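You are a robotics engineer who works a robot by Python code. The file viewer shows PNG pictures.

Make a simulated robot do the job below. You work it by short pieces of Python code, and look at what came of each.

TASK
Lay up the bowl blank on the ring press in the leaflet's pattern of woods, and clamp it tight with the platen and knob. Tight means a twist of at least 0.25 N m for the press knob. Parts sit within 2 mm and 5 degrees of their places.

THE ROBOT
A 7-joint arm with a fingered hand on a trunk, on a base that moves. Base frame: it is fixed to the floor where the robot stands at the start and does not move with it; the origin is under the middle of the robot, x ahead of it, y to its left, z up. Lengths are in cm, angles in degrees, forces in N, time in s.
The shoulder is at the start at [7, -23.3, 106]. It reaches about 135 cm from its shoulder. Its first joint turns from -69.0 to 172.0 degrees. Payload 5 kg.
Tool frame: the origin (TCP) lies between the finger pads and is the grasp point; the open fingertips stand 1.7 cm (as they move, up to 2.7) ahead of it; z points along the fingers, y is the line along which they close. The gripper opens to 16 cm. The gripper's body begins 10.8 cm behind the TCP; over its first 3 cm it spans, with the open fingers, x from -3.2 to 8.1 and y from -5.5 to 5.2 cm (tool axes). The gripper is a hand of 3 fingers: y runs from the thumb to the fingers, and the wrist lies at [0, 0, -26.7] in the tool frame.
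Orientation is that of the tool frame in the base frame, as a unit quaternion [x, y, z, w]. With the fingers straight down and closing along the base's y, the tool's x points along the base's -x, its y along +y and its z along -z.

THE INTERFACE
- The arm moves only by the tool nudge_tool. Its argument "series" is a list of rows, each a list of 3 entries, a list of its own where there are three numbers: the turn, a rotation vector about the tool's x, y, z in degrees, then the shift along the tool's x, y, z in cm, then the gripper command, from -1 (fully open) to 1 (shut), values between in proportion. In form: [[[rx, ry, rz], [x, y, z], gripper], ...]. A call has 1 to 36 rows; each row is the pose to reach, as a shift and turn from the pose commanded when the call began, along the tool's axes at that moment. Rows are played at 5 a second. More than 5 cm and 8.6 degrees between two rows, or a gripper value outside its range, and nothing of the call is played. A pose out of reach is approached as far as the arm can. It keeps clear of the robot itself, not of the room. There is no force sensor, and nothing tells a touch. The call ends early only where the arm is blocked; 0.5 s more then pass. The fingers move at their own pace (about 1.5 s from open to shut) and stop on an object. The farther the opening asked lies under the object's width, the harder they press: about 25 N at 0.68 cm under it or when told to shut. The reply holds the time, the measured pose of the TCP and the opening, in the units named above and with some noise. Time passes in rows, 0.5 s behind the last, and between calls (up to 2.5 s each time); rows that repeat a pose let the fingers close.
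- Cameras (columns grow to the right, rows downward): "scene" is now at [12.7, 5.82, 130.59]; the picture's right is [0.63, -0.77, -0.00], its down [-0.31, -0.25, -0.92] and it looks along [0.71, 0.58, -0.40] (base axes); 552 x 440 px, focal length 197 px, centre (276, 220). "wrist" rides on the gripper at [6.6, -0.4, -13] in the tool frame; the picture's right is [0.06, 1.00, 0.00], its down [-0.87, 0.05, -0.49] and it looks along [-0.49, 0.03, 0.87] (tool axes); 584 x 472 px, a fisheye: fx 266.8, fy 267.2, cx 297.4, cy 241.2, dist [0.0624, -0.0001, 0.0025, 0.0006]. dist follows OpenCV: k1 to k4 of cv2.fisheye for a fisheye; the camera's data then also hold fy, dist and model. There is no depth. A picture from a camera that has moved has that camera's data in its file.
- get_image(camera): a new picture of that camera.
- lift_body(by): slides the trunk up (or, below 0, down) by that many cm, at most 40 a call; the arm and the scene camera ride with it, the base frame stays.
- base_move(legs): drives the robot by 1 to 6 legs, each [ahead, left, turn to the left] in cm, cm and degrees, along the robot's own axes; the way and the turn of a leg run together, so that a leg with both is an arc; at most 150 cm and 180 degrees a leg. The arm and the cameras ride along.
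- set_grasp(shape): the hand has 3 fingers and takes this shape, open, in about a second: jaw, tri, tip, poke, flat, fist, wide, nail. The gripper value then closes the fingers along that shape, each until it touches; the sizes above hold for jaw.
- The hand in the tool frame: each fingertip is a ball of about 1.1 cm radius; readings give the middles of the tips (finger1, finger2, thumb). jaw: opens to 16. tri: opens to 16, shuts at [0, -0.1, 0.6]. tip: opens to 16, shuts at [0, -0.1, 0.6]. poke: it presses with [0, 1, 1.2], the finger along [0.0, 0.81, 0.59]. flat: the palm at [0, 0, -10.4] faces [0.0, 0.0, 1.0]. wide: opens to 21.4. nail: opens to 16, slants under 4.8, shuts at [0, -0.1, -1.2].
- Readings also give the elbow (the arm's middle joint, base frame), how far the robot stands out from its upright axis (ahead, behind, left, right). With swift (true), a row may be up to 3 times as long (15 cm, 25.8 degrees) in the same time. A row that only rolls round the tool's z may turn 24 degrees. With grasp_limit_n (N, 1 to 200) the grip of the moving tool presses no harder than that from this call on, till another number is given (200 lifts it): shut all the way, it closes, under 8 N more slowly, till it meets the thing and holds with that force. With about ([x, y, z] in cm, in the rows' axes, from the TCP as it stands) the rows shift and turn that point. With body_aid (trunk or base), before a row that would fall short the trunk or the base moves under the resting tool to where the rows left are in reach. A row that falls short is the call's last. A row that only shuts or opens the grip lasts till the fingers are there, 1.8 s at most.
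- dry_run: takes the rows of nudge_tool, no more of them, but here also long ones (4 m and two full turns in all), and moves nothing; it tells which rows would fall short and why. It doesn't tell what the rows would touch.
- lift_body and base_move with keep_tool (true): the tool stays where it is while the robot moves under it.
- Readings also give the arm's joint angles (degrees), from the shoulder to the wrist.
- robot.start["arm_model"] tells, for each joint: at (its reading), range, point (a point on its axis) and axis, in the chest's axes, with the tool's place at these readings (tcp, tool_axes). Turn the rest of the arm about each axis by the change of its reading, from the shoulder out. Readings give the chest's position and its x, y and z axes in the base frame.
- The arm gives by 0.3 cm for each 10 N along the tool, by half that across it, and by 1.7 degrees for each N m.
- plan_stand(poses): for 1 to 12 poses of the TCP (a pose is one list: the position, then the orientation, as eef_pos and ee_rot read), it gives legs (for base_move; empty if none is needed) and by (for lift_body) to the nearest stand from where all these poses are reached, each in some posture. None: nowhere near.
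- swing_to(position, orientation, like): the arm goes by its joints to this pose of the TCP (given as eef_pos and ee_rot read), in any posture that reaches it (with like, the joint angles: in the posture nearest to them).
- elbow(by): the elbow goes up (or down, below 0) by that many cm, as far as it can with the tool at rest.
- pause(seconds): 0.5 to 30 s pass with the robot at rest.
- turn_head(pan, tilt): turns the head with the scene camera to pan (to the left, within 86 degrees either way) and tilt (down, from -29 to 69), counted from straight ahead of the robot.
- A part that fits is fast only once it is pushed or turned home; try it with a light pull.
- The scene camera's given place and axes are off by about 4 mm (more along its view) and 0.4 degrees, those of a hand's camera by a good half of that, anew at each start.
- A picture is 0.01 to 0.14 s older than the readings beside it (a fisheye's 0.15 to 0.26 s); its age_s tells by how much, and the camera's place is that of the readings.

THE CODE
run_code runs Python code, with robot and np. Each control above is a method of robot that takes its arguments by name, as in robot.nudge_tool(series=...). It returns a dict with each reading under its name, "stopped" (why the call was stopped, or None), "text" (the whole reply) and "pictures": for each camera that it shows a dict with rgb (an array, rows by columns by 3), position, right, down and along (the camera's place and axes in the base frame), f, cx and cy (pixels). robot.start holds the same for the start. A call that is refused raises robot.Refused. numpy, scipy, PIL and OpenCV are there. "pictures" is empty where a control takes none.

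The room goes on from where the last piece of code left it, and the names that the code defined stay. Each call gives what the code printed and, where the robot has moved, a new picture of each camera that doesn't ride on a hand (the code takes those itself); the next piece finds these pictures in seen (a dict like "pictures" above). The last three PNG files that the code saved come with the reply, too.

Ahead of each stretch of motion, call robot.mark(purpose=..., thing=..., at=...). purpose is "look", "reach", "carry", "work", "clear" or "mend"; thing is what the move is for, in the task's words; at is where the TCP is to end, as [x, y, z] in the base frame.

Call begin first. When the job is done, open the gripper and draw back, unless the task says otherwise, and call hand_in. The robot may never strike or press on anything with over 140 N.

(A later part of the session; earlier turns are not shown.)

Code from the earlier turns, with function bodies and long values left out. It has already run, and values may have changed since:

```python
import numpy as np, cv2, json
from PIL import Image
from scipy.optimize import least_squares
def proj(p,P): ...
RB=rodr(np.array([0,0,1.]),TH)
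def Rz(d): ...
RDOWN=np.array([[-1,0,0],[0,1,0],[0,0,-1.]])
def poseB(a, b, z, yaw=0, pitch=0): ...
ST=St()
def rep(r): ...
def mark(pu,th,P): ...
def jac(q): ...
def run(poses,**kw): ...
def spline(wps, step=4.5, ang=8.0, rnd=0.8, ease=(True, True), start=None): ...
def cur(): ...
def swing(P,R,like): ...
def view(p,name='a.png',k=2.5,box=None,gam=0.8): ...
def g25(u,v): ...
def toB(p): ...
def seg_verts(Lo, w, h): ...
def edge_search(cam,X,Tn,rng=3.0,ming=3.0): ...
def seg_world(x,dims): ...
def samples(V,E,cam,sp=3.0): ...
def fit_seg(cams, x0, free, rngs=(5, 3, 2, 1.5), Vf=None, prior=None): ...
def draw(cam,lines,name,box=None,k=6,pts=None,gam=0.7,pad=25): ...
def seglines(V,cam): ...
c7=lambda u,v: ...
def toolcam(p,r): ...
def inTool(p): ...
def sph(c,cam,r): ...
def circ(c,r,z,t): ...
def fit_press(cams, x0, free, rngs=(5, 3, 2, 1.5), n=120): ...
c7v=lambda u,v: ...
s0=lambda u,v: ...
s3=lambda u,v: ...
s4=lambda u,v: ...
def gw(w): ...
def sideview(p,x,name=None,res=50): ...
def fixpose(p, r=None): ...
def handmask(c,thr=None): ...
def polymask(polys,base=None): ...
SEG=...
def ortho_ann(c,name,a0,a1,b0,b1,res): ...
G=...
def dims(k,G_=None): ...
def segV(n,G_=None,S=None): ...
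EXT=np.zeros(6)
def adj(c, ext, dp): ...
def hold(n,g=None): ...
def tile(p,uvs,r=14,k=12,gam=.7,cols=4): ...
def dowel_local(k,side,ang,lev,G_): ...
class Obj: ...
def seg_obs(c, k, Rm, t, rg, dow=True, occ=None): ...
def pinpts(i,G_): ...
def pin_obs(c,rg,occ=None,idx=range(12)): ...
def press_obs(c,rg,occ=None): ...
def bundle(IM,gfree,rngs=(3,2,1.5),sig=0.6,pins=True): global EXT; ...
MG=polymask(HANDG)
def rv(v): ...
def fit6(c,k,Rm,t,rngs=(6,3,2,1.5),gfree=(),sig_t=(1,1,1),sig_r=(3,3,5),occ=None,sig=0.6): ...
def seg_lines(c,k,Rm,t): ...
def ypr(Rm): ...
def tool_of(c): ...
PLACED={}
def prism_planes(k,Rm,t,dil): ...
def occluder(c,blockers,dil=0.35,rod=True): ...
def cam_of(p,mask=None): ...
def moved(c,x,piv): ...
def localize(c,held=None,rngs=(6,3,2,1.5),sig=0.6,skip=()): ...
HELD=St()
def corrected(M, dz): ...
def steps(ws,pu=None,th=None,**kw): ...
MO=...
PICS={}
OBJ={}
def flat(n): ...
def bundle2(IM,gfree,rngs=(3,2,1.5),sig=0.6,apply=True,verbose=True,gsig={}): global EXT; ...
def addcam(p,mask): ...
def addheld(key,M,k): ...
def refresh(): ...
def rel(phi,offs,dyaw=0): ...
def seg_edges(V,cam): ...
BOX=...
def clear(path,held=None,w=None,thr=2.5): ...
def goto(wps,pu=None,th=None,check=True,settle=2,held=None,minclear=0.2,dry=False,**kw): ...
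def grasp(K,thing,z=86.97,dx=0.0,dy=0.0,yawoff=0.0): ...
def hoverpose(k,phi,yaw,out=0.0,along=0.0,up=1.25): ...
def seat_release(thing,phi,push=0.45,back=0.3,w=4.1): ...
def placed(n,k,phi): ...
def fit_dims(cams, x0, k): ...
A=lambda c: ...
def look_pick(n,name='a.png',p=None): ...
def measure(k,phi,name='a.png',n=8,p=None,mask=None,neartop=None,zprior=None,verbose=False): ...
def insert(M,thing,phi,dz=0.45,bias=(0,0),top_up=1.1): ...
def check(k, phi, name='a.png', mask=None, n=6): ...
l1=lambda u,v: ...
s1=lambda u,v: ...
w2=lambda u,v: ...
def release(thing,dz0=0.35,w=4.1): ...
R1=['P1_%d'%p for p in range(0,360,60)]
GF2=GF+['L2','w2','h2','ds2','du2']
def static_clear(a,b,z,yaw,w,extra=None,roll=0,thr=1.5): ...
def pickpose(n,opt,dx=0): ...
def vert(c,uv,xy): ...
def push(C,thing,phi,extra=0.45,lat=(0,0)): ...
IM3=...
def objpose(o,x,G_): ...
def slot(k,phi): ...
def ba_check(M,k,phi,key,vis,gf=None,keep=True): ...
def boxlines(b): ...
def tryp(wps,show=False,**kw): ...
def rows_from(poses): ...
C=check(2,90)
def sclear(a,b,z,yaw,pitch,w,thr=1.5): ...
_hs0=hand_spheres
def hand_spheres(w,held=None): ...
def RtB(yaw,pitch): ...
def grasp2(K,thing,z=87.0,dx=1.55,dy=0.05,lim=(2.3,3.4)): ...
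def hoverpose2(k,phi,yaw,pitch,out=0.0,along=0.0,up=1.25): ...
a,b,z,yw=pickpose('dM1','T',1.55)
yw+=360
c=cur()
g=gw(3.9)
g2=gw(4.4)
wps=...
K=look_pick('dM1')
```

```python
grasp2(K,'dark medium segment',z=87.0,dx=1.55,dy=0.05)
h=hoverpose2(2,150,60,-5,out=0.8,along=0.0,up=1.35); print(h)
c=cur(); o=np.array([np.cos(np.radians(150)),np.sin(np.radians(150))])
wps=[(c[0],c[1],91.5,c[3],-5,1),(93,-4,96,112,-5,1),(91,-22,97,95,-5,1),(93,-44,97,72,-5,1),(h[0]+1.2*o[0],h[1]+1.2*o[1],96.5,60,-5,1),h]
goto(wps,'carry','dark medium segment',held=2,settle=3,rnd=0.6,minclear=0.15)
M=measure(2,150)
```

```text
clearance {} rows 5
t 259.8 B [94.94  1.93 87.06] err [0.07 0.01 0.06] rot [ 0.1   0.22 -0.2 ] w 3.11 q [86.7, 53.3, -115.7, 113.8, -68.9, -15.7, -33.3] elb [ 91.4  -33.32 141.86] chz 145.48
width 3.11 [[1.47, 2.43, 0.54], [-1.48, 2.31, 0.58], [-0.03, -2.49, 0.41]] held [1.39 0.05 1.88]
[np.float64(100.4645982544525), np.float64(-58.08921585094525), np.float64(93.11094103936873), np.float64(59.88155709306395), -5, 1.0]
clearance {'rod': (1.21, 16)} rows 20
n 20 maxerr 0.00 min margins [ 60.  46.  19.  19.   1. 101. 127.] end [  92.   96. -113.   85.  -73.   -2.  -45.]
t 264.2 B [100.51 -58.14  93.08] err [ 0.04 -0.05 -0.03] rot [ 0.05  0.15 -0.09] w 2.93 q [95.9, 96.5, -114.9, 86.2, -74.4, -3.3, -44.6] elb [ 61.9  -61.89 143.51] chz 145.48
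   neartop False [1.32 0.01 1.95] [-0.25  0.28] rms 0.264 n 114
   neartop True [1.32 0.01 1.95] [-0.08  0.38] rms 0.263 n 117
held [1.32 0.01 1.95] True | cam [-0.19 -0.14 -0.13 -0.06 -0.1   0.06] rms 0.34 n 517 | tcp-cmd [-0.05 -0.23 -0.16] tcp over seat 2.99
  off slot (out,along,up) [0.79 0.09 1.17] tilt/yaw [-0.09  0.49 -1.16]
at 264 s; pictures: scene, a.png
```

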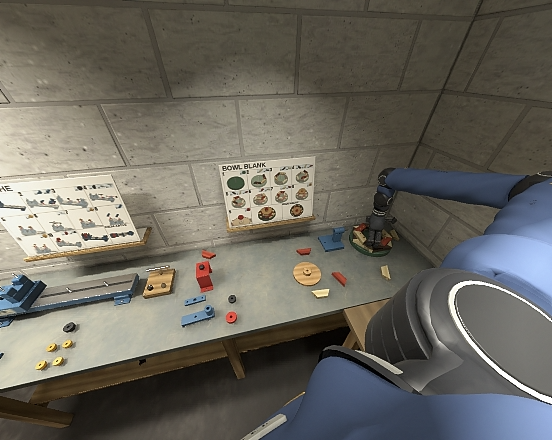

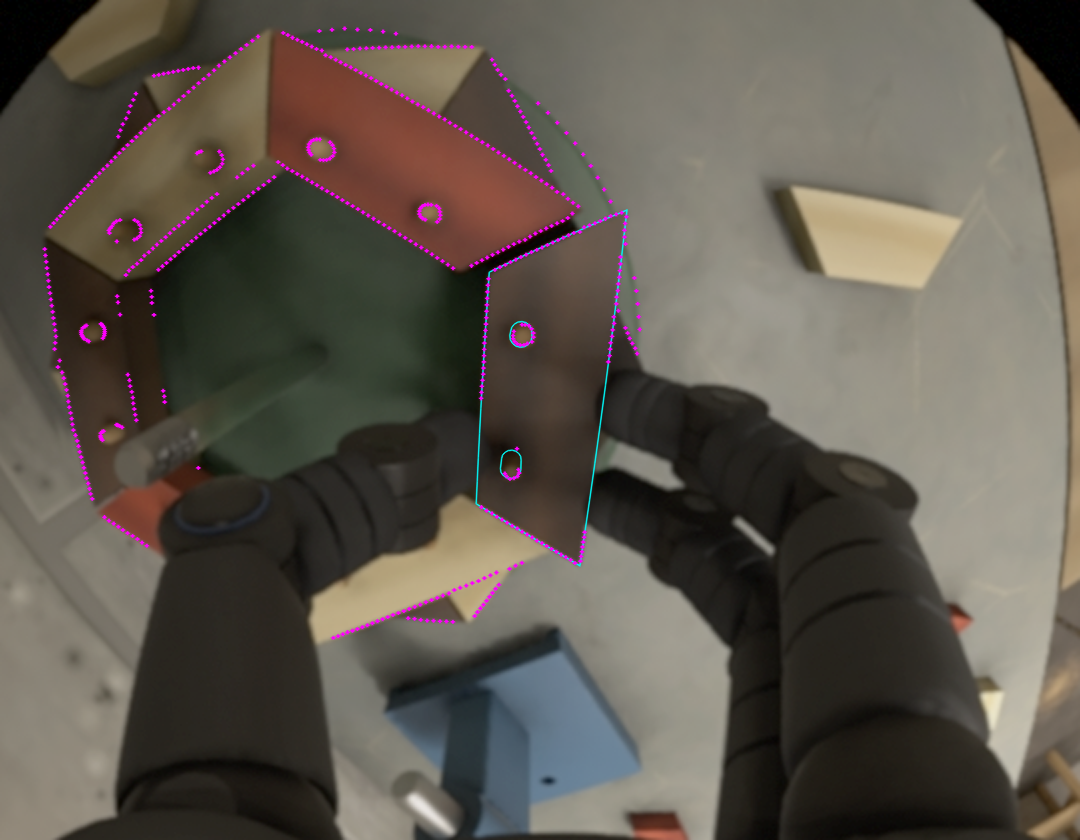

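```python
R2=['P2_210','P2_270','P2_330','P2_30','P2_90']
o=ba_check(M,2,150,'h150',R2+R1)
d=(M['o']-o)[:2]/2; print(d)
assert np.abs(d).max()<0.06
insert(M,'dark medium segment',150,bias=(0.03+d[0],0.0+d[1]),top_up=1.2,dz=0.45)
C=check(2,150)
```

```text
rms 0.266 {'zt': '85.12±0.19', 'h1': '1.69±0.01', 'h3': '1.67±0.01', 'w1': '3.02±0.01', 'w3': '3.21±0.01', 'L1': '11.43±0.02', 'L3': '8.40±0.02', 'pa': '106.63±0.02', 'pb': '-63.54±0.02', 'pz': '87.81±0.19', 'pR': '11.49±0.02', 'pr': '9.03±0.02', 'pth': '14.83±0.10', 'ph': '0.90±0.02', 'ds1': '2.12±0.00', 'du1': '-0.60±0.00', 'dh': '0.84±0.01', 'dr': '0.27±0.00', 'ap1': '8.51±0.02', 'seat': '0.28±0.01', 'L2': '10.08±0.02', 'w2': '3.22±0.01', 'h2': '1.72±0.01', 'ds2': '1.74±0.00', 'du2': '-0.70±0.00', 'ap2': '7.21±0.02', 'gap': '0.12±0.02'}
ext [-0.09 -0.02  0.05 -0.05  0.01 -0.13] [0.02 0.02 0.18 0.03 0.05 0.08]
dp [-0.1  -0.1  -0.07 -0.    0.13 -0.  ]
BA off slot [0.76 0.05 1.22] [-0.17  0.61 -1.24] held [1.32 0.   2.02] rms 0.26
P2_210 [-0.04 -0.    0.    0.12  0.26 -0.22]
P2_270 [-0.03 -0.02  0.02  0.06  0.4   0.44]
P2_330 [-0.02 -0.02 -0.02 -0.01  0.08  0.16]
P2_30 [ 0.04  0.03 -0.01  0.01  0.15 -0.07]
P2_90 [ 0.06 -0.06  0.02  0.08 -0.03 -0.2 ]
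P1_0 [-0.02 -0.    0.01  0.02 -0.39 -0.01]
P1_60 [ 0.01  0.    0.01 -0.1   0.26  0.2 ]
P1_120 [ 0.03 -0.01  0.02 -0.13 -0.21  0.06]
P1_180 [-0.   -0.03 -0.02 -0.12  0.17  0.02]
P1_240 [ 0.   -0.   -0.01  0.19 -0.08 -0.21]
P1_300 [-0.02 -0.01 -0.    0.04  0.07  0.03]
[0.01 0.02]
t 266.1 B [101.02 -58.36  92.48] err [-0.1   0.03  0.09] rot [ 0.07  0.18 -0.36] w 2.93 q [95.1, 95.7, -115.2, 84.8, -73.3, -2.5, -45.9] elb [ 62.4  -61.47 143.98] chz 145.48
cam [ 0.02  0.01 -0.16  0.02 -0.14  0.15] rms 0.33 | tcp-cmd [-0.03 -0.23 -0.05] | rigid [0.02 0.02 0.62] | refit [0.01 0.04 0.58] [-0.4   1.11 -0.21] rms 0.24
at 266 s; pictures: scene, a.png
```

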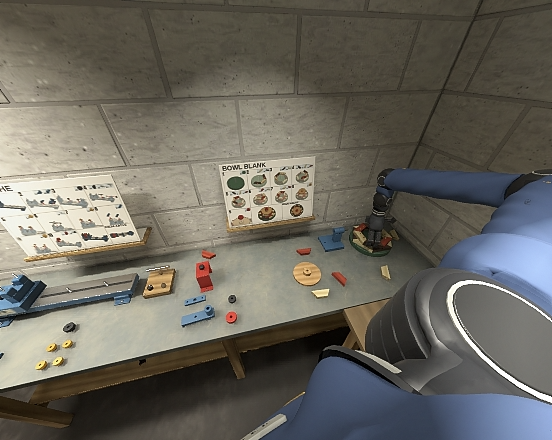

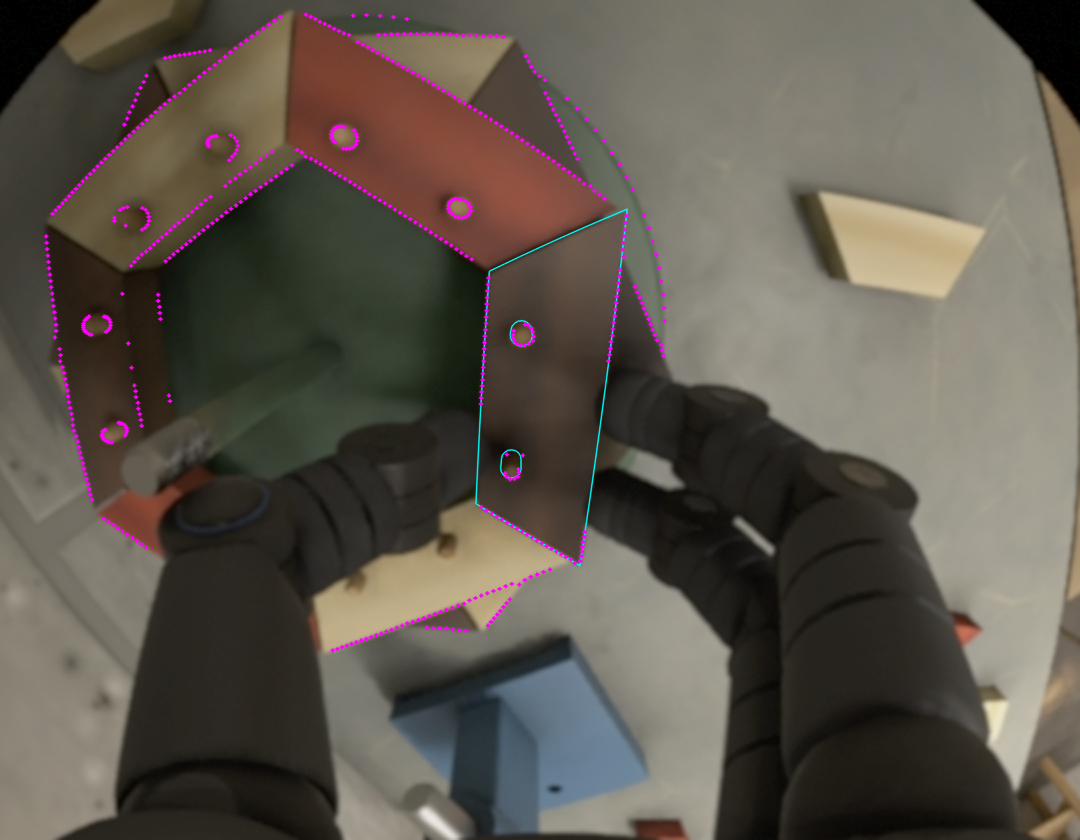

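```python
push(C,'dark medium segment',150,extra=0.35,lat=(0.02,0.0))
C=check(2,150)
```

```text
t 267.4 B [101.02 -58.44  91.69] err [-0.08 -0.06  0.27] rot [ 0.16  0.32 -0.2 ] w 2.95 q [94.4, 95.2, -115.7, 84.4, -72.2, -2.1, -45.9] elb [ 63.13 -61.49 143.97] chz 145.4
cam [-0.01  0.06 -0.13  0.04 -0.01  0.16] rms 0.33 | tcp-cmd [-0.03 -0.21  0.24] | rigid [ 0.06  0.01 -0.06] | refit [ 0.01 -0.08  0.01] [-1.77  0.74 -0.41] rms 0.30
at 267 s; pictures: scene, a.png
```

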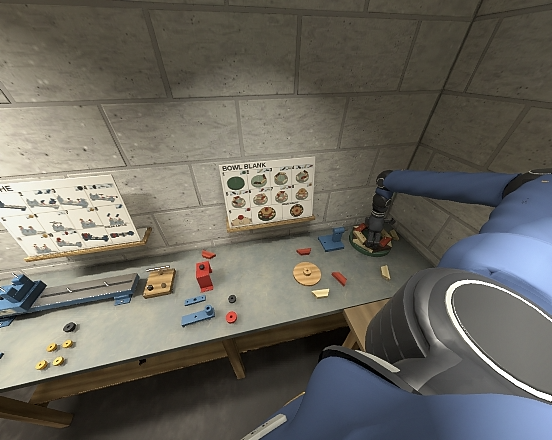

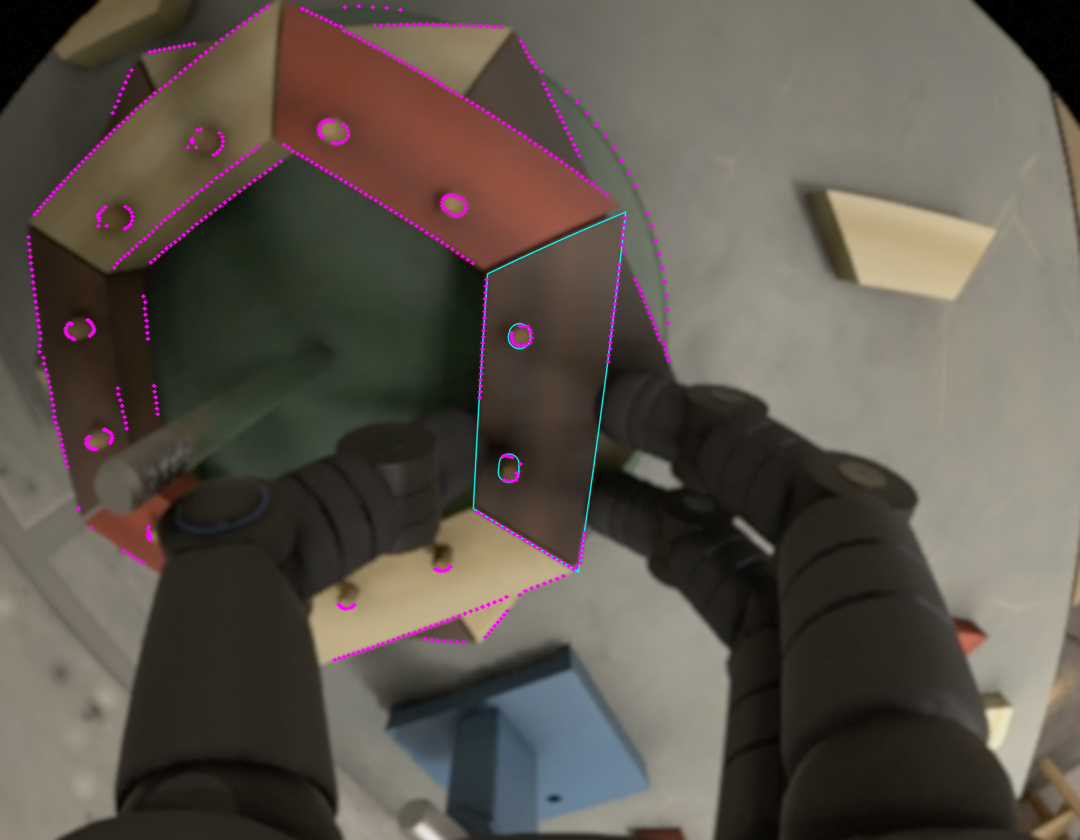

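```python
placed('dM1',2,150); R2.append('P2_150')
OBJ['P2_150']['sig']=np.array([.05,.05,.15,2,2,.5])
IM3.append((addcam(C['p'],MG),['press','cS2']+R2+R1))
bundle2(IM3,GF2+['ap2','gap'],verbose=False); refresh()
for n in R2: print(n,OBJ[n]['x'])
R_,t_=objpose(OBJ['cS2'],OBJ['cS2']['x'],G); print('cS2',t_,ypr(R_))
c=adj(IM3[-1][0],EXT,IM3[-1][0]['dp'])
draw(c,[],'a.png',box=(200,80,380,320),k=5,gam=0.6)
```

```text
rms 0.266 {'zt': '85.15±0.18', 'h1': '1.69±0.01', 'h3': '1.68±0.01', 'w1': '3.02±0.01', 'w3': '3.21±0.01', 'L1': '11.43±0.02', 'L3': '8.41±0.02', 'pa': '106.63±0.02', 'pb': '-63.54±0.02', 'pz': '87.84±0.18', 'pR': '11.49±0.02', 'pr': '9.03±0.02', 'pth': '14.83±0.10', 'ph': '0.90±0.02', 'ds1': '2.12±0.00', 'du1': '-0.60±0.00', 'dh': '0.84±0.01', 'dr': '0.27±0.00', 'ap1': '8.51±0.02', 'seat': '0.28±0.01', 'L2': '10.08±0.02', 'w2': '3.22±0.01', 'h2': '1.73±0.01', 'ds2': '1.74±0.00', 'du2': '-0.70±0.00', 'ap2': '7.21±0.02', 'gap': '0.11±0.02'}
ext [-0.1  -0.02  0.02 -0.04  0.03 -0.13] [0.02 0.02 0.18 0.03 0.05 0.08]
P2_210 [-0.04 -0.01  0.    0.14  0.27 -0.21]
P2_270 [-0.03 -0.03  0.02  0.07  0.37  0.43]
P2_330 [-0.03 -0.01 -0.02 -0.04  0.16  0.16]
P2_30 [ 0.04  0.03 -0.01 -0.    0.16 -0.06]
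P2_90 [ 0.06 -0.04  0.01  0.06 -0.12 -0.2 ]
P2_150 [-0.02 -0.1   0.1  -2.22  1.87 -0.61]
cS2 [ 85.37 -58.25  85.15] [  -0.     -0.   -116.24]
at 267 s; pictures: a.png
```

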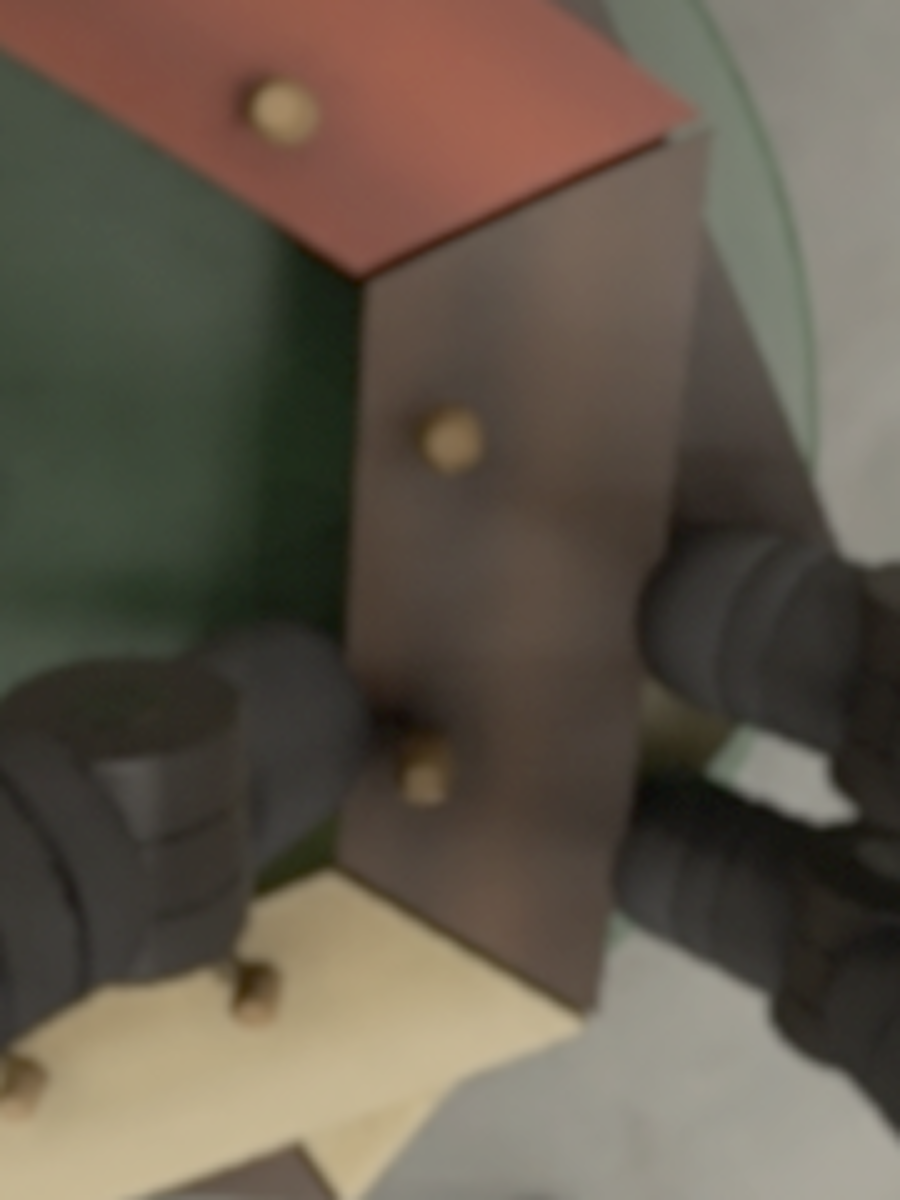

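```python
OBJ['P2_150']['sig']=np.array([.03,.03,.02,.2,.2,.2]); OBJ['P2_150']['x'][:]=0
G['ap3']=5.78
ims=[]; idx=[]
for i,(c0,ns) in enumerate(IM3):
    c=adj(c0,EXT,c0['dp']); s=SEG['cS3']; uv=proj(c,np.array([s[0],s[1],86.0]))
    if 'press' in ns and 10<uv[0]<575 and -10<uv[1]<400:
        print(i,uv,c['position']); idx.append(i)
tiles=[]
for i in idx[-9:]:
    c0=IM3[i][0]; c=adj(c0,EXT,c0['dp']); s=SEG['cS3']; uv=proj(c,np.array([s[0],s[1],86.0]))
    x0=int(np.clip(uv[0]-70,0,444)); y0=int(np.clip(uv[1]-50,0,372))
    im=draw(c,seg_lines(c,3,Rz(s[2]),np.array([s[0],s[1],G['zt']])),None,box=(x0,y0,x0+140,y0+100),k=3,gam=0.6)
    cv2.putText(im,str(i),(5,20),0,0.7,(255,255,0),2); tiles.append(im)
while len(tiles)%3: tiles.append(np.zeros_like(tiles[0]))
Image.fromarray(np.vstack([np.hstack(tiles[i:i+3]) for i in range(0,len(tiles),3)])).save('a.png')
```

```text
0 [218.43 379.59] [ 78.56 -42.09 113.86]
1 [377.74 351.74] [ 97.99 -57.23 104.36]
2 [226.89 311.67] [ 96.78 -68.13 102.73]
3 [227.25 359.68] [114.5  -57.15 102.65]
6 [490.61 280.54] [ 88.24 -69.09 103.39]
7 [551.98 280.02] [ 80.53 -65.66 103.34]
12 [177.81 203.67] [100.43 -71.5  105.79]
14 [167.27 211.48] [100.21 -71.18 104.5 ]
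19 [500.46  14.36] [116.75 -65.19 105.97]
20 [510.68   8.23] [116.64 -65.35 104.47]
21 [547.22 191.08] [112.55 -55.57 106.02]
22 [554.01 204.44] [113.05 -55.62 104.45]
23 [86.37 11.21] [ 98.26 -63.08 106.45]
24 [84.54 -0.57] [ 99.02 -63.41 105.14]
at 267 s; pictures: a.png
```

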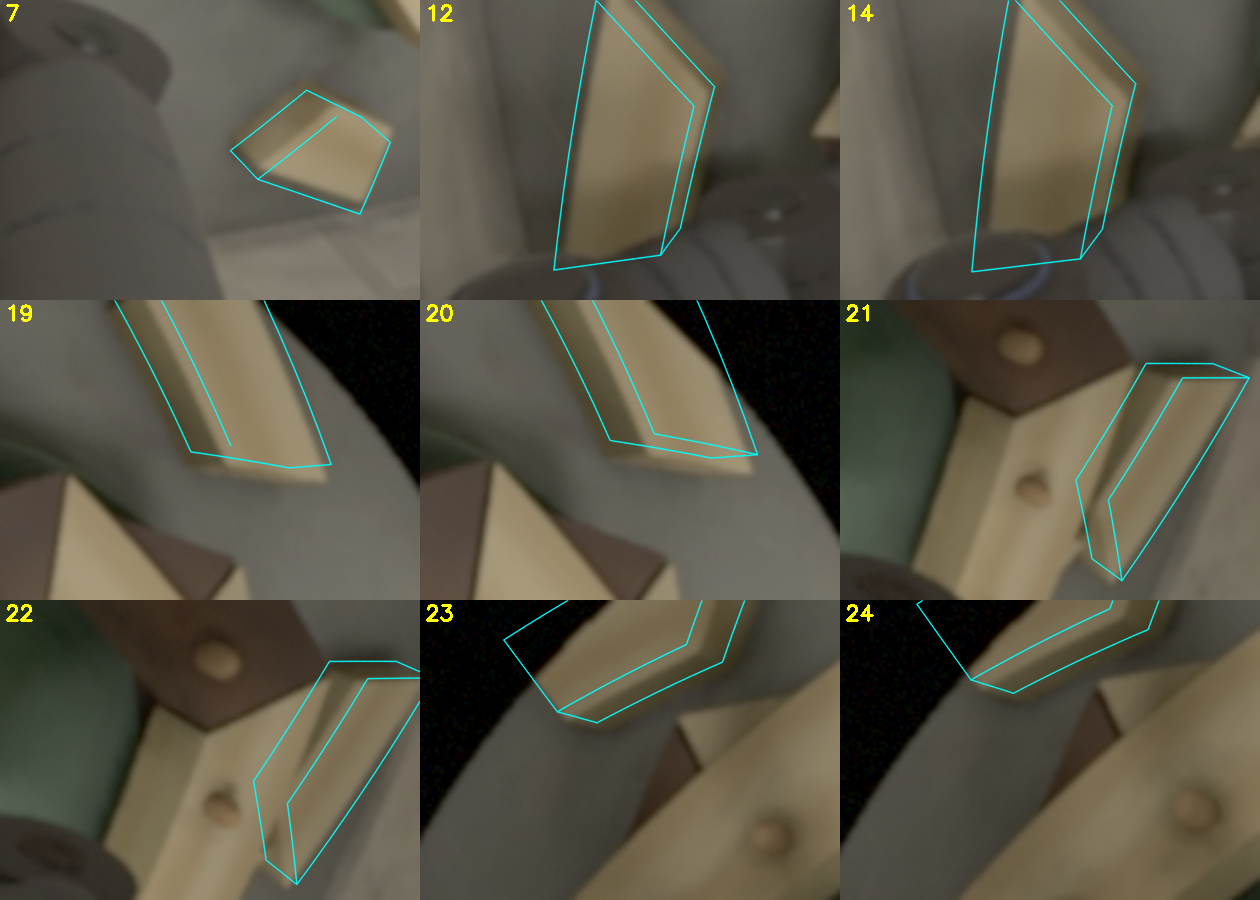

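```python
SEG['cS3'][:3]=[108.3,-80.85,-109]; flat('cS3')
IMx=[(IM3[i][0],['cS3']) for i in (2,7,12,14,19,23)]
cs=[adj(c0,EXT,c0['dp']) for c0,_ in IMx]
x=np.array([108.3,-80.85,-109.])
for rg in (6,4,3,2,1.5):
    obs=[seg_obs(c,3,Rz(x[2]),np.array([x[0],x[1],G['zt']]),rg,occ=occluder(c,list(PLACED.values()))) for c in cs]
    def f(y):
        r=np.concatenate([((proj(c,o[0](G)@Rz(y[2]).T+[y[0],y[1],G['zt']])-o[1])*o[2]).sum(1)*o[3] for c,o in zip(cs,obs)])
        s_=0.3*rg; return np.sign(r)*np.sqrt(np.log1p((r/s_)**2))*s_
    rr=least_squares(f,x); x=rr.x
print(x,np.sqrt(np.mean(rr.fun**2)),len(rr.fun)); SEG['cS3'][:3]=x
V=seg_verts(*dims(3))@Rz(x[2]).T+[x[0],x[1],G['zt']]; print(V[:4])
tiles=[]
for i in (12,2,16,17):
    c0=IM3[i][0]; c=adj(c0,EXT,c0['dp'])
    L=seg_lines(c,3,Rz(x[2]),np.array([x[0],x[1],G['zt']]))
    for bb in (-85.3,-86.3): L.append(np.array([[a_,bb,85.1] for a_ in np.linspace(88,123,30)]))
    L.append(np.array([[122.9,b_,85.1] for b_ in np.linspace(-86,-55,30)]))
    try:
        im=draw(c,L,None,box=(0,0,584,472),k=1,gam=0.6); im=draw(c,L,None,box=(0,0,350,420),k=2,gam=0.6); tiles.append(im)
    except Exception as e: print(i,e)
Image.fromarray(np.hstack(tiles[:2])).save('a.png')
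print([ns[:3] for c,ns in IM3[14:]])
```

```text
[ 108.35  -80.72 -108.65] 0.3958289347144289 356
[[103.85 -80.89  85.15]
 [111.82 -83.58  85.15]
 [111.09 -79.95  85.15]
 [106.63 -78.44  85.15]]
[['press', 'P2_210', 'P2_270'], ['press', 'P2_210', 'P2_270'], ['press', 'P2_210', 'P2_270'], ['dM2', 'rM2'], ['rM2', 'rS3'], ['press', 'P2_210', 'P2_270'], ['press', 'P2_210', 'P2_270'], ['press', 'P2_210', 'P2_270'], ['press', 'P2_210', 'P2_270'], ['press', 'P2_210', 'P2_270'], ['press', 'cS2', 'P2_210']]
at 267 s; pictures: a.png
```

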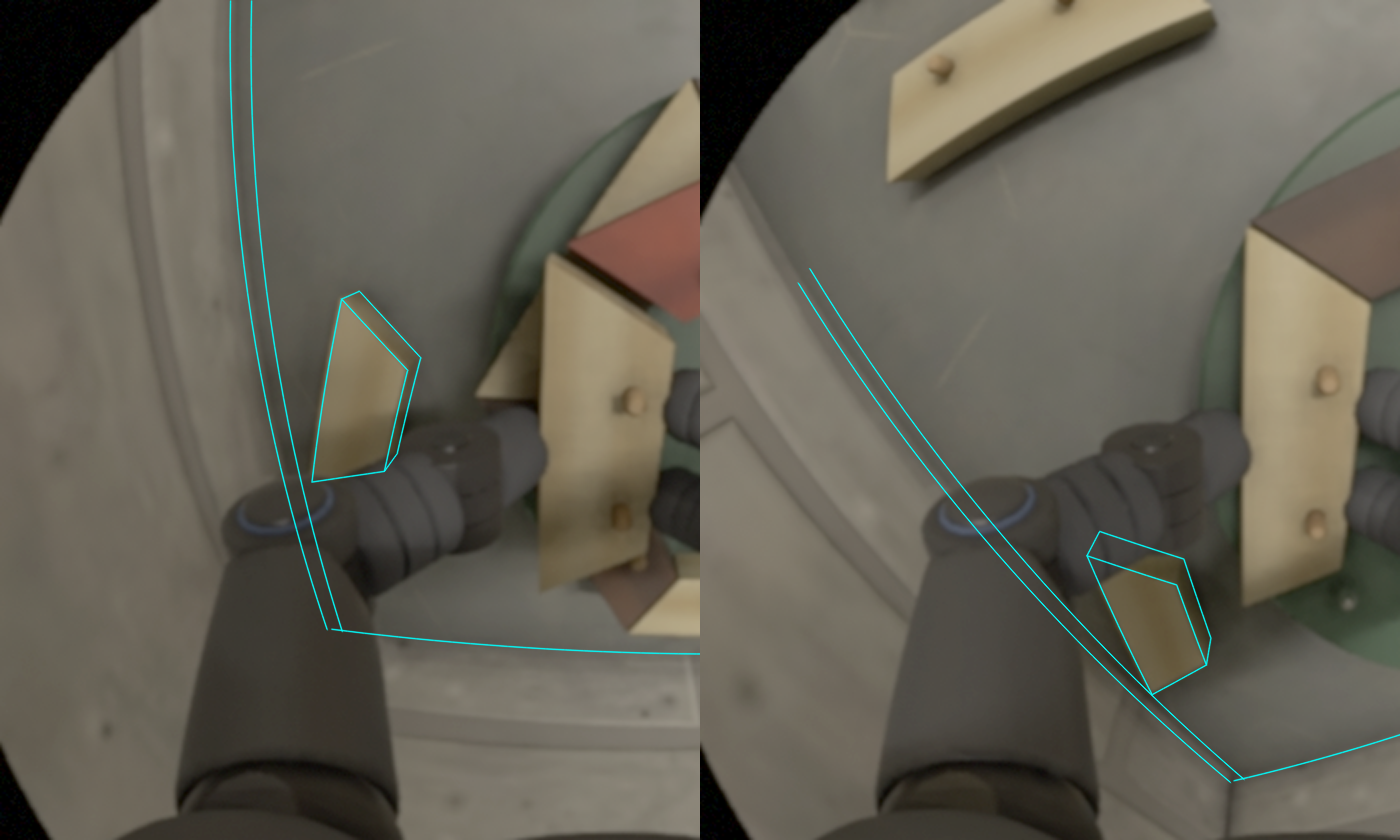

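```python
def wallview(c,bw,a0=92,a1=124,z0=85,z1=100,res=0.1):
    A,Z=np.meshgrid(np.arange(a0,a1,res),np.arange(z1,z0,-res))
    X=np.stack([A.ravel(),np.full(A.size,bw),Z.ravel()],1); uv=proj(c,X).reshape(*A.shape,2).astype(np.float32)
    im=cv2.remap(c['rgb'].astype(np.float32),uv[...,0],uv[...,1],cv2.INTER_LINEAR)
    m=cv2.remap(c['mask'].astype(np.float32),uv[...,0],uv[...,1],cv2.INTER_LINEAR,borderValue=-1)
    return im,m
CC={i:adj(IM3[i][0],EXT,IM3[i][0]['dp']) for i in range(len(IM3))}
print(CC[12]['mask'].dtype,CC[12]['mask'][240,290],CC[12]['mask'][460,290])
rows=[]
for i in (2,3,12,15,21,7):
    rows.append(np.hstack([np.clip(255*(wallview(CC[i],bw)[0]/160)**1.0,0,255).astype(np.uint8) for bw in (-85.3,-86.3,-87.5,-89)]))
Image.fromarray(np.vstack(rows)).save('a.png')
```

```text
bool False True
at 267 s; pictures: a.png
```

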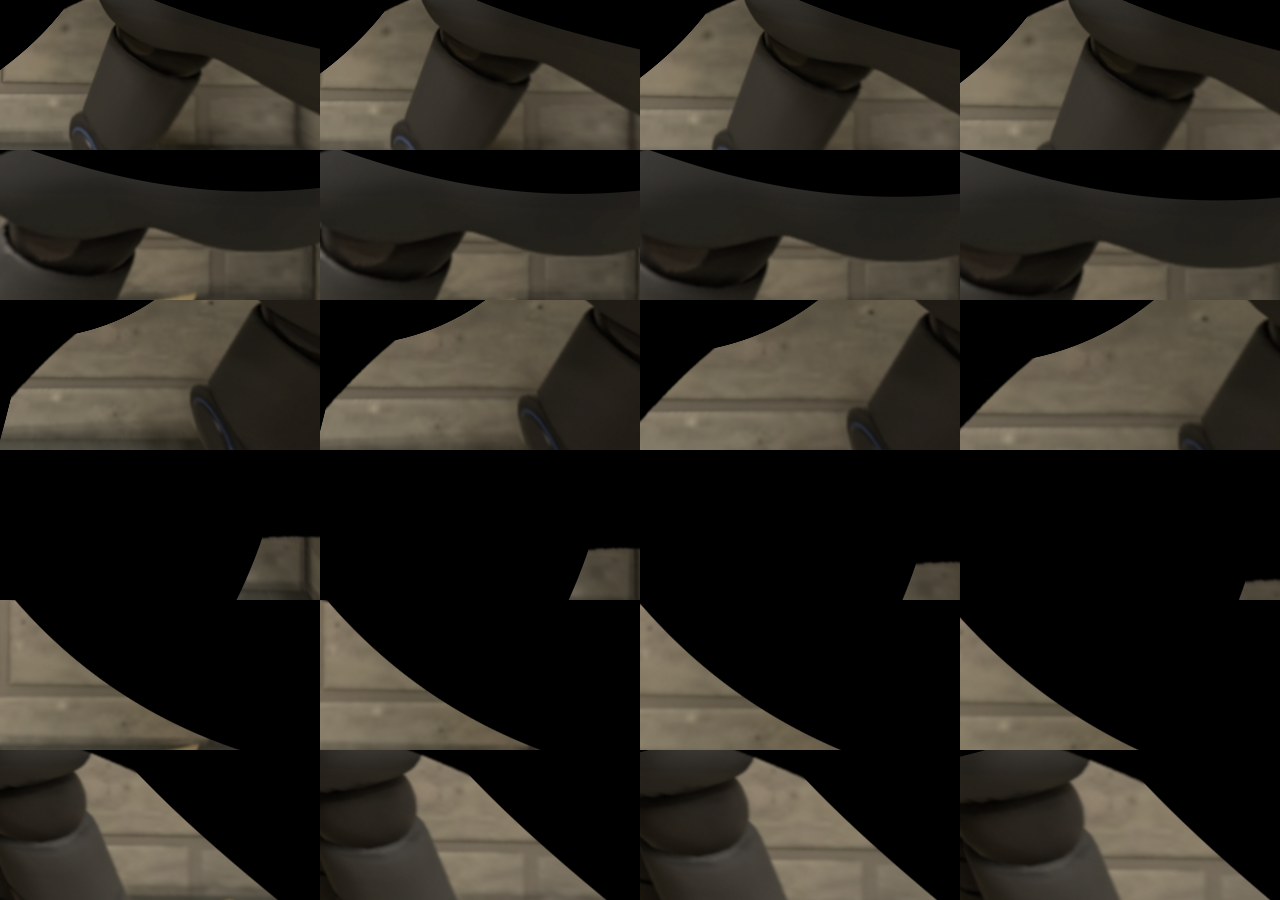

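```python
from scipy.ndimage import gaussian_filter
def hp(im,m):
    g_=im.mean(2); ok=(m==0)&(g_>25); ok=cv2.erode(ok.astype(np.uint8),np.ones((9,9)))>0
    w_=gaussian_filter(ok*1.0,8); return np.where(ok,gaussian_filter(g_,1.2)-gaussian_filter(g_*ok,8)/np.maximum(w_,1e-3),0),ok
for i,j in ((12,21),(2,21),(12,7),(2,12),(14,22)):
    sc=[]
    bws=np.arange(-85.5,-89.6,-0.25)
    for bw in bws:
        A_,oa=hp(*wallview(CC[i],bw,z0=86)); B_,ob=hp(*wallview(CC[j],bw,z0=86)); ok=oa&ob
        sc.append(np.corrcoef(A_[ok],B_[ok])[0,1] if ok.sum()>300 else 0)
    print(i,j,bws[np.argmax(sc)],np.round(sc,2))
def backview(c,aw,b0=-86,b1=-50,z0=86,z1=100,res=0.1):
    A,Z=np.meshgrid(np.arange(b1,b0,-res),np.arange(z1,z0,-res))
    X=np.stack([np.full(A.size,aw),A.ravel(),Z.ravel()],1); uv=proj(c,X).reshape(*A.shape,2).astype(np.float32)
    return cv2.remap(c['rgb'].astype(np.float32),uv[...,0],uv[...,1],cv2.INTER_LINEAR),cv2.remap(c['mask'].astype(np.float32),uv[...,0],uv[...,1],cv2.INTER_LINEAR,borderValue=-1)
for i,j in ((12,15),(2,15),(15,19),(12,19)):
    sc=[]; aws=np.arange(121.5,126,0.25)
    for aw in aws:
        A_,oa=hp(*backview(CC[i],aw)); B_,ob=hp(*backview(CC[j],aw)); ok=oa&ob
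        sc.append(np.corrcoef(A_[ok],B_[ok])[0,1] if ok.sum()>300 else 0)
    print(i,j,aws[np.argmax(sc)],np.round(sc,2))
```

```text
12 21 -86.75 [ 0.09  0.15  0.28  0.5   0.76  0.94  0.93  0.78  0.54  0.29  0.1  -0.05 -0.15 -0.25 -0.34 -0.43 -0.5 ]
2 21 -86.75 [0.67 0.74 0.81 0.89 0.94 0.97 0.97 0.94 0.9  0.83 0.76 0.69 0.61 0.54 0.47 0.4  0.34]
12 7 -87.0 [ 0.17  0.27  0.38  0.55  0.72  0.85  0.87  0.8   0.67  0.5   0.34  0.18  0.06 -0.03 -0.09 -0.14 -0.18]
2 12 -86.75 [ 0.5   0.6   0.71  0.8   0.9   0.96  0.95  0.86  0.72  0.55  0.38  0.23  0.11 -0.01 -0.11 -0.17 -0.19]
14 22 -87.0 [ 0.08  0.08  0.16  0.33  0.59  0.82  0.92  0.9   0.76  0.55  0.32  0.1  -0.06 -0.17 -0.24 -0.28 -0.32]
12 15 123.75 [-0.06  0.01  0.1   0.2   0.26  0.4   0.55  0.71  0.81  0.82  0.72  0.55  0.35  0.15  0.01 -0.08 -0.12 -0.13]
2 15 123.5 [-0.07 -0.04 -0.04 -0.07 -0.02  0.14  0.31  0.43  0.47  0.39  0.23  0.08 -0.05 -0.14 -0.21 -0.26 -0.27 -0.25]
15 19 123.5 [ 0.02  0.01 -0.09 -0.29 -0.31 -0.07  0.41  0.83  0.92  0.63  0.19 -0.18 -0.44 -0.57 -0.57 -0.45 -0.3  -0.14]
12 19 123.5 [ 0.11 -0.07 -0.13 -0.03  0.02  0.03  0.19  0.44  0.74  0.53  0.11 -0.12 -0.2  -0.15 -0.08  0.    0.04  0.04]
at 267 s; pictures: none, as the robot has not moved
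```

```python
BOX['sidewall']=(0,140,-100,-86.8,0,200); BOX['backwall']=(123.3,140,-100,-50,0,200); BOX['backwallM']=(122.9,140,-50,-20,0,200)
def hexd(X,apo,ph0,ztop):
    d=X[:,:2]-[G['pa'],G['pb']]; N=np.array([[np.cos(np.radians(ph0+60*i)),np.sin(np.radians(ph0+60*i))] for i in range(6)])
    h_=(d@N.T).max(1)-apo; v=X[:,2]-ztop
    return np.where((h_>0)|(v>0),np.hypot(np.maximum(h_,0),np.maximum(v,0)),np.maximum(h_,v))
def obst(X,r,ring3=True):
    rad=np.hypot(X[:,0]-G['pa'],X[:,1]-G['pb'])-11.5; v=X[:,2]-87.9
    D=dict(wall=(X[:,1]+86.85-r).min(),press=(np.hypot(np.maximum(rad,0),np.maximum(v,0))-r).min(),r1=(hexd(X,10.03,0,89.85)-r).min(),r2=(hexd(X,8.82,30,91.7)-r).min())
    if ring3: D['r3']=(hexd(X,7.4,0,93.55)-r).min()
    return D
s3=SEG['cS3']
def trial(opt,s,sk,pit,rol,full=False):
    yaw=s3[2]+(90 if opt=='F' else -90)+sk
    Rt=RtB(yaw,pit)@rv([rol,0,0])
    w=(3.05+2.2+0.7+1.5*abs(np.sin(np.radians(sk))))/np.cos(np.radians(sk))-2.2
    S=hand_spheres(w); P=np.r_[np.array(s3[:2])+(Rz(s3[2])@[0,s,0])[:2],87]
    tips=np.array([[1.5,w/2+1.05,.6],[-1.5,w/2+1.05,.6],[0,-w/2-1.15,.5]])@Rt.T
    P[2]=86.22-tips[:,2].min(); top=P[2]+tips[:,2].max()
    X=S[:,:3]@Rt.T+P; D=obst(X,S[:,3]); 
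    return (min(D.values()),top,{k:round(v,2) for k,v in D.items()},round(w,1))
for opt in 'TF':
    for sk in (0,-8,-16,-24,-32,8,16,24,32,45):
        best=max(((trial(opt,s,sk,pit,rol),s,pit,rol) for s in (-2,-1.5,-1,0,1,1.5) for pit in (-8,-5,0,5,8) for rol in (-5,-3,0,3,5)),key=lambda t:t[0][0]-(10 if t[0][1]>86.68 else 0))
        print(opt,sk,'clear %.2f top %.2f'%best[0][:2],best[0][2:],best[1:])
```

```text
T 0 clear -0.23 top 86.64 ({'wall': np.float64(-0.23), 'press': np.float64(0.5), 'r1': np.float64(-0.08), 'r2': np.float64(0.21), 'r3': np.float64(1.47)}, np.float64(3.8)) (-1.5, 0, -5)
T -8 clear 0.02 top 86.65 ({'wall': np.float64(0.02), 'press': np.float64(0.59), 'r1': np.float64(0.11), 'r2': np.float64(0.37), 'r3': np.float64(1.69)}, np.float64(4.0)) (-1.5, -8, -3)
T -16 clear 0.30 top 86.67 ({'wall': np.float64(0.3), 'press': np.float64(0.78), 'r1': np.float64(0.63), 'r2': np.float64(0.68), 'r3': np.float64(2.42)}, np.float64(4.4)) (-1.5, -8, -3)
T -24 clear 0.63 top 86.63 ({'wall': np.float64(0.63), 'press': np.float64(0.87), 'r1': np.float64(1.07), 'r2': np.float64(1.12), 'r3': np.float64(3.1)}, np.float64(5.0)) (-2, -5, -3)
T -32 clear 1.08 top 86.64 ({'wall': np.float64(1.08), 'press': np.float64(1.25), 'r1': np.float64(1.7), 'r2': np.float64(1.68), 'r3': np.float64(3.64)}, np.float64(5.8)) (-2, -8, 0)
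T 8 clear -0.42 top 86.66 ({'wall': np.float64(-0.42), 'press': np.float64(0.4), 'r1': np.float64(-0.26), 'r2': np.float64(0.08), 'r3': np.float64(1.14)}, np.float64(4.0)) (-1, 0, -5)
T 16 clear -0.56 top 86.47 ({'wall': np.float64(-0.56), 'press': np.float64(0.17), 'r1': np.float64(-0.47), 'r2': np.float64(0.08), 'r3': np.float64(0.64)}, np.float64(4.4)) (-1, 0, -3)
T 24 clear -0.71 top 86.48 ({'wall': np.float64(-0.7), 'press': np.float64(-0.17), 'r1': np.float64(-0.71), 'r2': np.float64(0.14), 'r3': np.float64(0.65)}, np.float64(5.0)) (-2, -5, 0)
T 32 clear -0.66 top 86.67 ({'wall': np.float64(-0.66), 'press': np.float64(-0.48), 'r1': np.float64(-0.65), 'r2': np.float64(-0.23), 'r3': np.float64(0.94)}, np.float64(5.8)) (-2, -5, -3)
T 45 clear -0.65 top 86.64 ({'wall': np.float64(-0.61), 'press': np.float64(-0.65), 'r1': np.float64(-0.53), 'r2': np.float64(0.3), 'r3': np.float64(1.2)}, np.float64(7.7)) (-1.5, 8, 0)
F 0 clear -0.64 top 86.63 ({'wall': np.float64(-0.52), 'press': np.float64(-0.31), 'r1': np.float64(-0.64), 'r2': np.float64(0.51), 'r3': np.float64(1.17)}, np.float64(3.8)) (-1, 0, 3)
F -8 clear -0.33 top 86.65 ({'wall': np.float64(-0.25), 'press': np.float64(-0.27), 'r1': np.float64(-0.33), 'r2': np.float64(0.62), 'r3': np.float64(1.71)}, np.float64(4.0)) (-1, 0, 3)
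F -16 clear -0.01 top 86.64 ({'wall': np.float64(-0.01), 'press': np.float64(0.22), 'r1': np.float64(0.54), 'r2': np.float64(0.98), 'r3': np.float64(2.56)}, np.float64(4.4)) (0, 8, 0)
F -24 clear 0.50 top 86.64 ({'wall': np.float64(0.54), 'press': np.float64(0.5), 'r1': np.float64(1.09), 'r2': np.float64(1.2), 'r3': np.float64(3.18)}, np.float64(5.0)) (0, 8, 0)
F -32 clear 0.96 top 86.48 ({'wall': np.float64(0.96), 'press': np.float64(0.99), 'r1': np.float64(1.92), 'r2': np.float64(1.75), 'r3': np.float64(4.19)}, np.float64(5.8)) (0, 5, 0)
F 8 clear -0.84 top 86.64 ({'wall': np.float64(-0.62), 'press': np.float64(-0.48), 'r1': np.float64(-0.84), 'r2': np.float64(0.3), 'r3': np.float64(0.91)}, np.float64(4.0)) (-2, 8, 0)
F 16 clear -0.69 top 86.67 ({'wall': np.float64(-0.66), 'press': np.float64(-0.46), 'r1': np.float64(-0.69), 'r2': np.float64(0.19), 'r3': np.float64(0.9)}, np.float64(4.4)) (-2, 0, 3)
F 24 clear -0.98 top 86.64 ({'wall': np.float64(-0.98), 'press': np.float64(-0.7), 'r1': np.float64(-0.9), 'r2': np.float64(0.3), 'r3': np.float64(1.01)}, np.float64(5.0)) (-2, -8, 0)
F 32 clear -1.20 top 86.64 ({'wall': np.float64(-1.06), 'press': np.float64(-0.91), 'r1': np.float64(-1.2), 'r2': np.float64(0.19), 'r3': np.float64(0.69)}, np.float64(5.8)) (-1.5, -8, 0)
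F 45 clear -1.05 top 86.64 ({'wall': np.float64(-1.01), 'press': np.float64(-1.05), 'r1': np.float64(-0.97), 'r2': np.float64(0.58), 'r3': np.float64(1.66)}, np.float64(7.7)) (-2, 8, 0)
at 267 s; pictures: none, as the robot has not moved
```

```python
print({k:len(v) for k,v in PICS.items()})
W_={n:cam_of(PICS[n][-1],MO) for n in PICS if n in ('cM1','cL4','dL3','dM2','rM2','rM1','dM1','cL1')}
import itertools
for i,j in itertools.combinations(W_,2):
    sc=[]; aws=np.arange(121,125.1,0.25); n_=0
    for aw in aws:
        A_,oa=hp(*backview(W_[i],aw,b0=10,b1=55,z1=103)); B_,ob=hp(*backview(W_[j],aw,b0=10,b1=55,z1=103)); ok=oa&ob; n_=max(n_,ok.sum())
        sc.append(np.corrcoef(A_[ok],B_[ok])[0,1] if ok.sum()>300 else 0)
    if max(sc)>0.4: print(i,j,n_,aws[np.argmax(sc)],np.round(sc,2))
Image.fromarray(np.vstack([np.clip(backview(W_[i],122.8,b0=-10,b1=60,z0=84,z1=100)[0]*1.2,0,255).astype(np.uint8) for i in W_])).save('a.png')
```

```text
{'cL1': 1, 'dL2': 1, 'cL2': 2, 'cM3': 2, 'dL3': 2, 'cL4': 1, 'rM1': 1, 'dM2': 1, 'rM2': 1, 'cM1': 1, 'dM1': 1}
cL4 cM1 4172 123.0 [-0.02  0.2   0.23  0.1   0.13  0.23  0.42  0.64  0.72  0.56  0.21 -0.13 -0.32 -0.39 -0.37 -0.35 -0.33]
cL4 dM1 2467 121.5 [-0.2   0.32  0.7   0.62  0.6   0.59  0.44  0.38  0.21  0.    0.    0.    0.    0.    0.    0.    0.  ]
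cM1 dM1 1642 121.25 [0.94 0.95 0.91 0.79 0.54 0.3  0.31 0.46 0.49 0.42 0.29 0.   0.   0.   0.   0.   0.  ]
at 267 s; pictures: a.png
```

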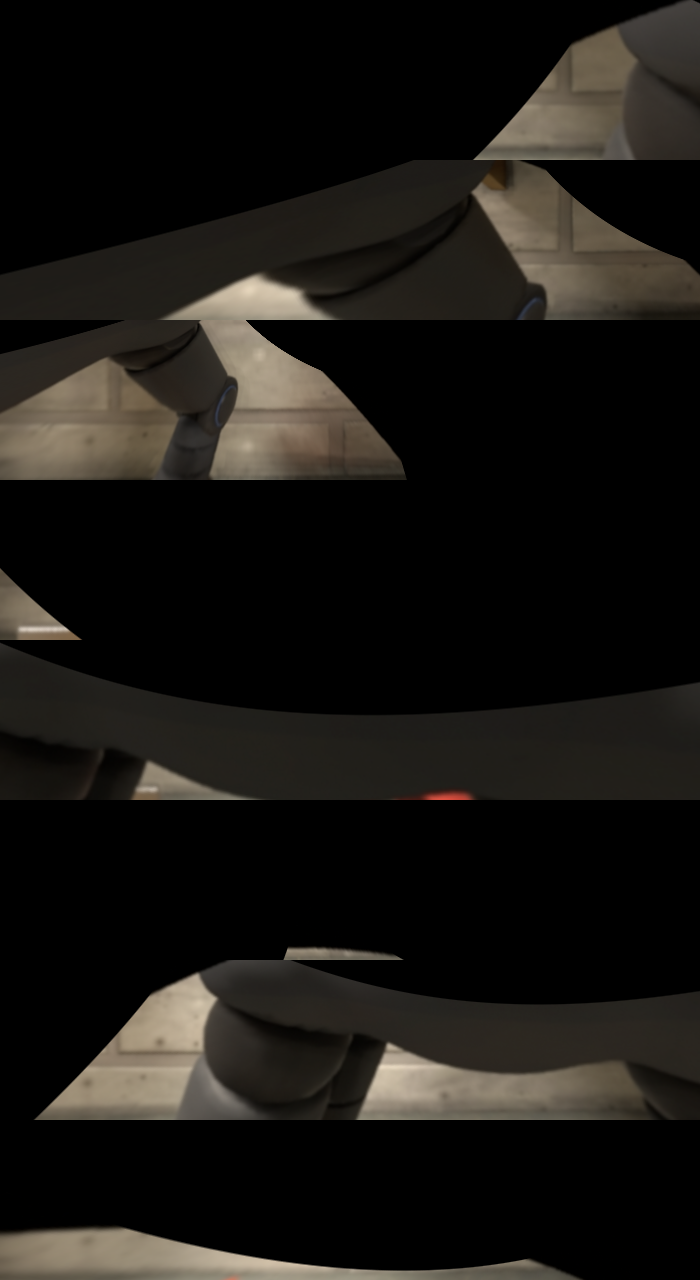

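```python
BOX['backwallL']=(122.7,140,-20,150,0,200)
for n in ['cS2','cS1','rS1','rS2','rS3']:
    R_,t_=objpose(OBJ[n],OBJ[n]['x'],G); SEG[n][:3]=[t_[0],t_[1],ypr(R_)[2]]; print(n,SEG[n])
a,b,z,yw=pickpose('cS2','T',1.55); yw+=360; print(a,b,yw,sclear(a,b,87,yw,-5,4.4))
release('dark medium segment',dz0=0.3,w=3.9)
c=cur(); g=gw(3.9); g2=gw(4.4); o=np.array([np.cos(np.radians(150)),np.sin(np.radians(150))])
wps=[(c[0]+.1*o[0],c[1]+.1*o[1],95,c[3],-5,g),(97.5,-56.5,96,68,-5,g),(89,-56.5,95.5,120,-5,g2),(a,b,93.5,yw-2,-5,g2),(a,b,90.5,yw,-5,g2)]
goto(wps,'reach','cream short segment',settle=3,rnd=0.6,minclear=0.12)
K=look_pick('cS2')
```

```text
cS2 [np.float64(85.37106559290052), np.float64(-58.25360371801365), np.float64(-116.24475014608423), 3]
cS1 [np.float64(81.00246148790072), np.float64(-22.83568472267287), np.float64(-4.188245639908879), 3]
rS1 [np.float64(86.9510681862162), np.float64(-35.08691713146592), np.float64(109.93345208446236), 3]
rS2 [np.float64(106.6847163473601), np.float64(-23.633530730873684), np.float64(-3.7267215217377148), 3]
rS3 [np.float64(116.05481882626152), np.float64(28.591674310372195), np.float64(-32.099210358915485), 3]
83.98085003454062 -57.56818362690595 153.75524985391576 {}
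t 268.9 B [101.05 -58.42  91.7 ] err [-0.05 -0.04 -0.02] rot [ 0.06  0.19 -0.27] w 3.85 q [94.3, 95.3, -115.5, 84.6, -72.3, -2.3, -45.7] elb [ 62.93 -61.45 143.82] chz 145.48
clearance {'rod': (0.94, 0)} rows 17
n 17 maxerr 0.00 min margins [ 76.  33.  34.  35.   7. 107.  36.] end [  75.  113. -108.  108.  -55.   -8. -136.]
t 273.1 B [ 84.   -57.58  90.35] err [ 0.02 -0.01 -0.15] rot [ 0.13  0.09 -0.26] w 4.19 q [82.6, 114.5, -110.6, 108.1, -59.4, -8.9, -136.9] elb [ 44.8  -65.87 146.83] chz 145.36
cS2 at [ 85.4  -58.12  85.06] [   0.     -0.01 -116.33] rms 0.18 n 97 tcp-cmd [ 0.2  -0.11  0.04] in tool [ 0.83 -0.15  5.57]
at 273 s; pictures: scene, a.png
```

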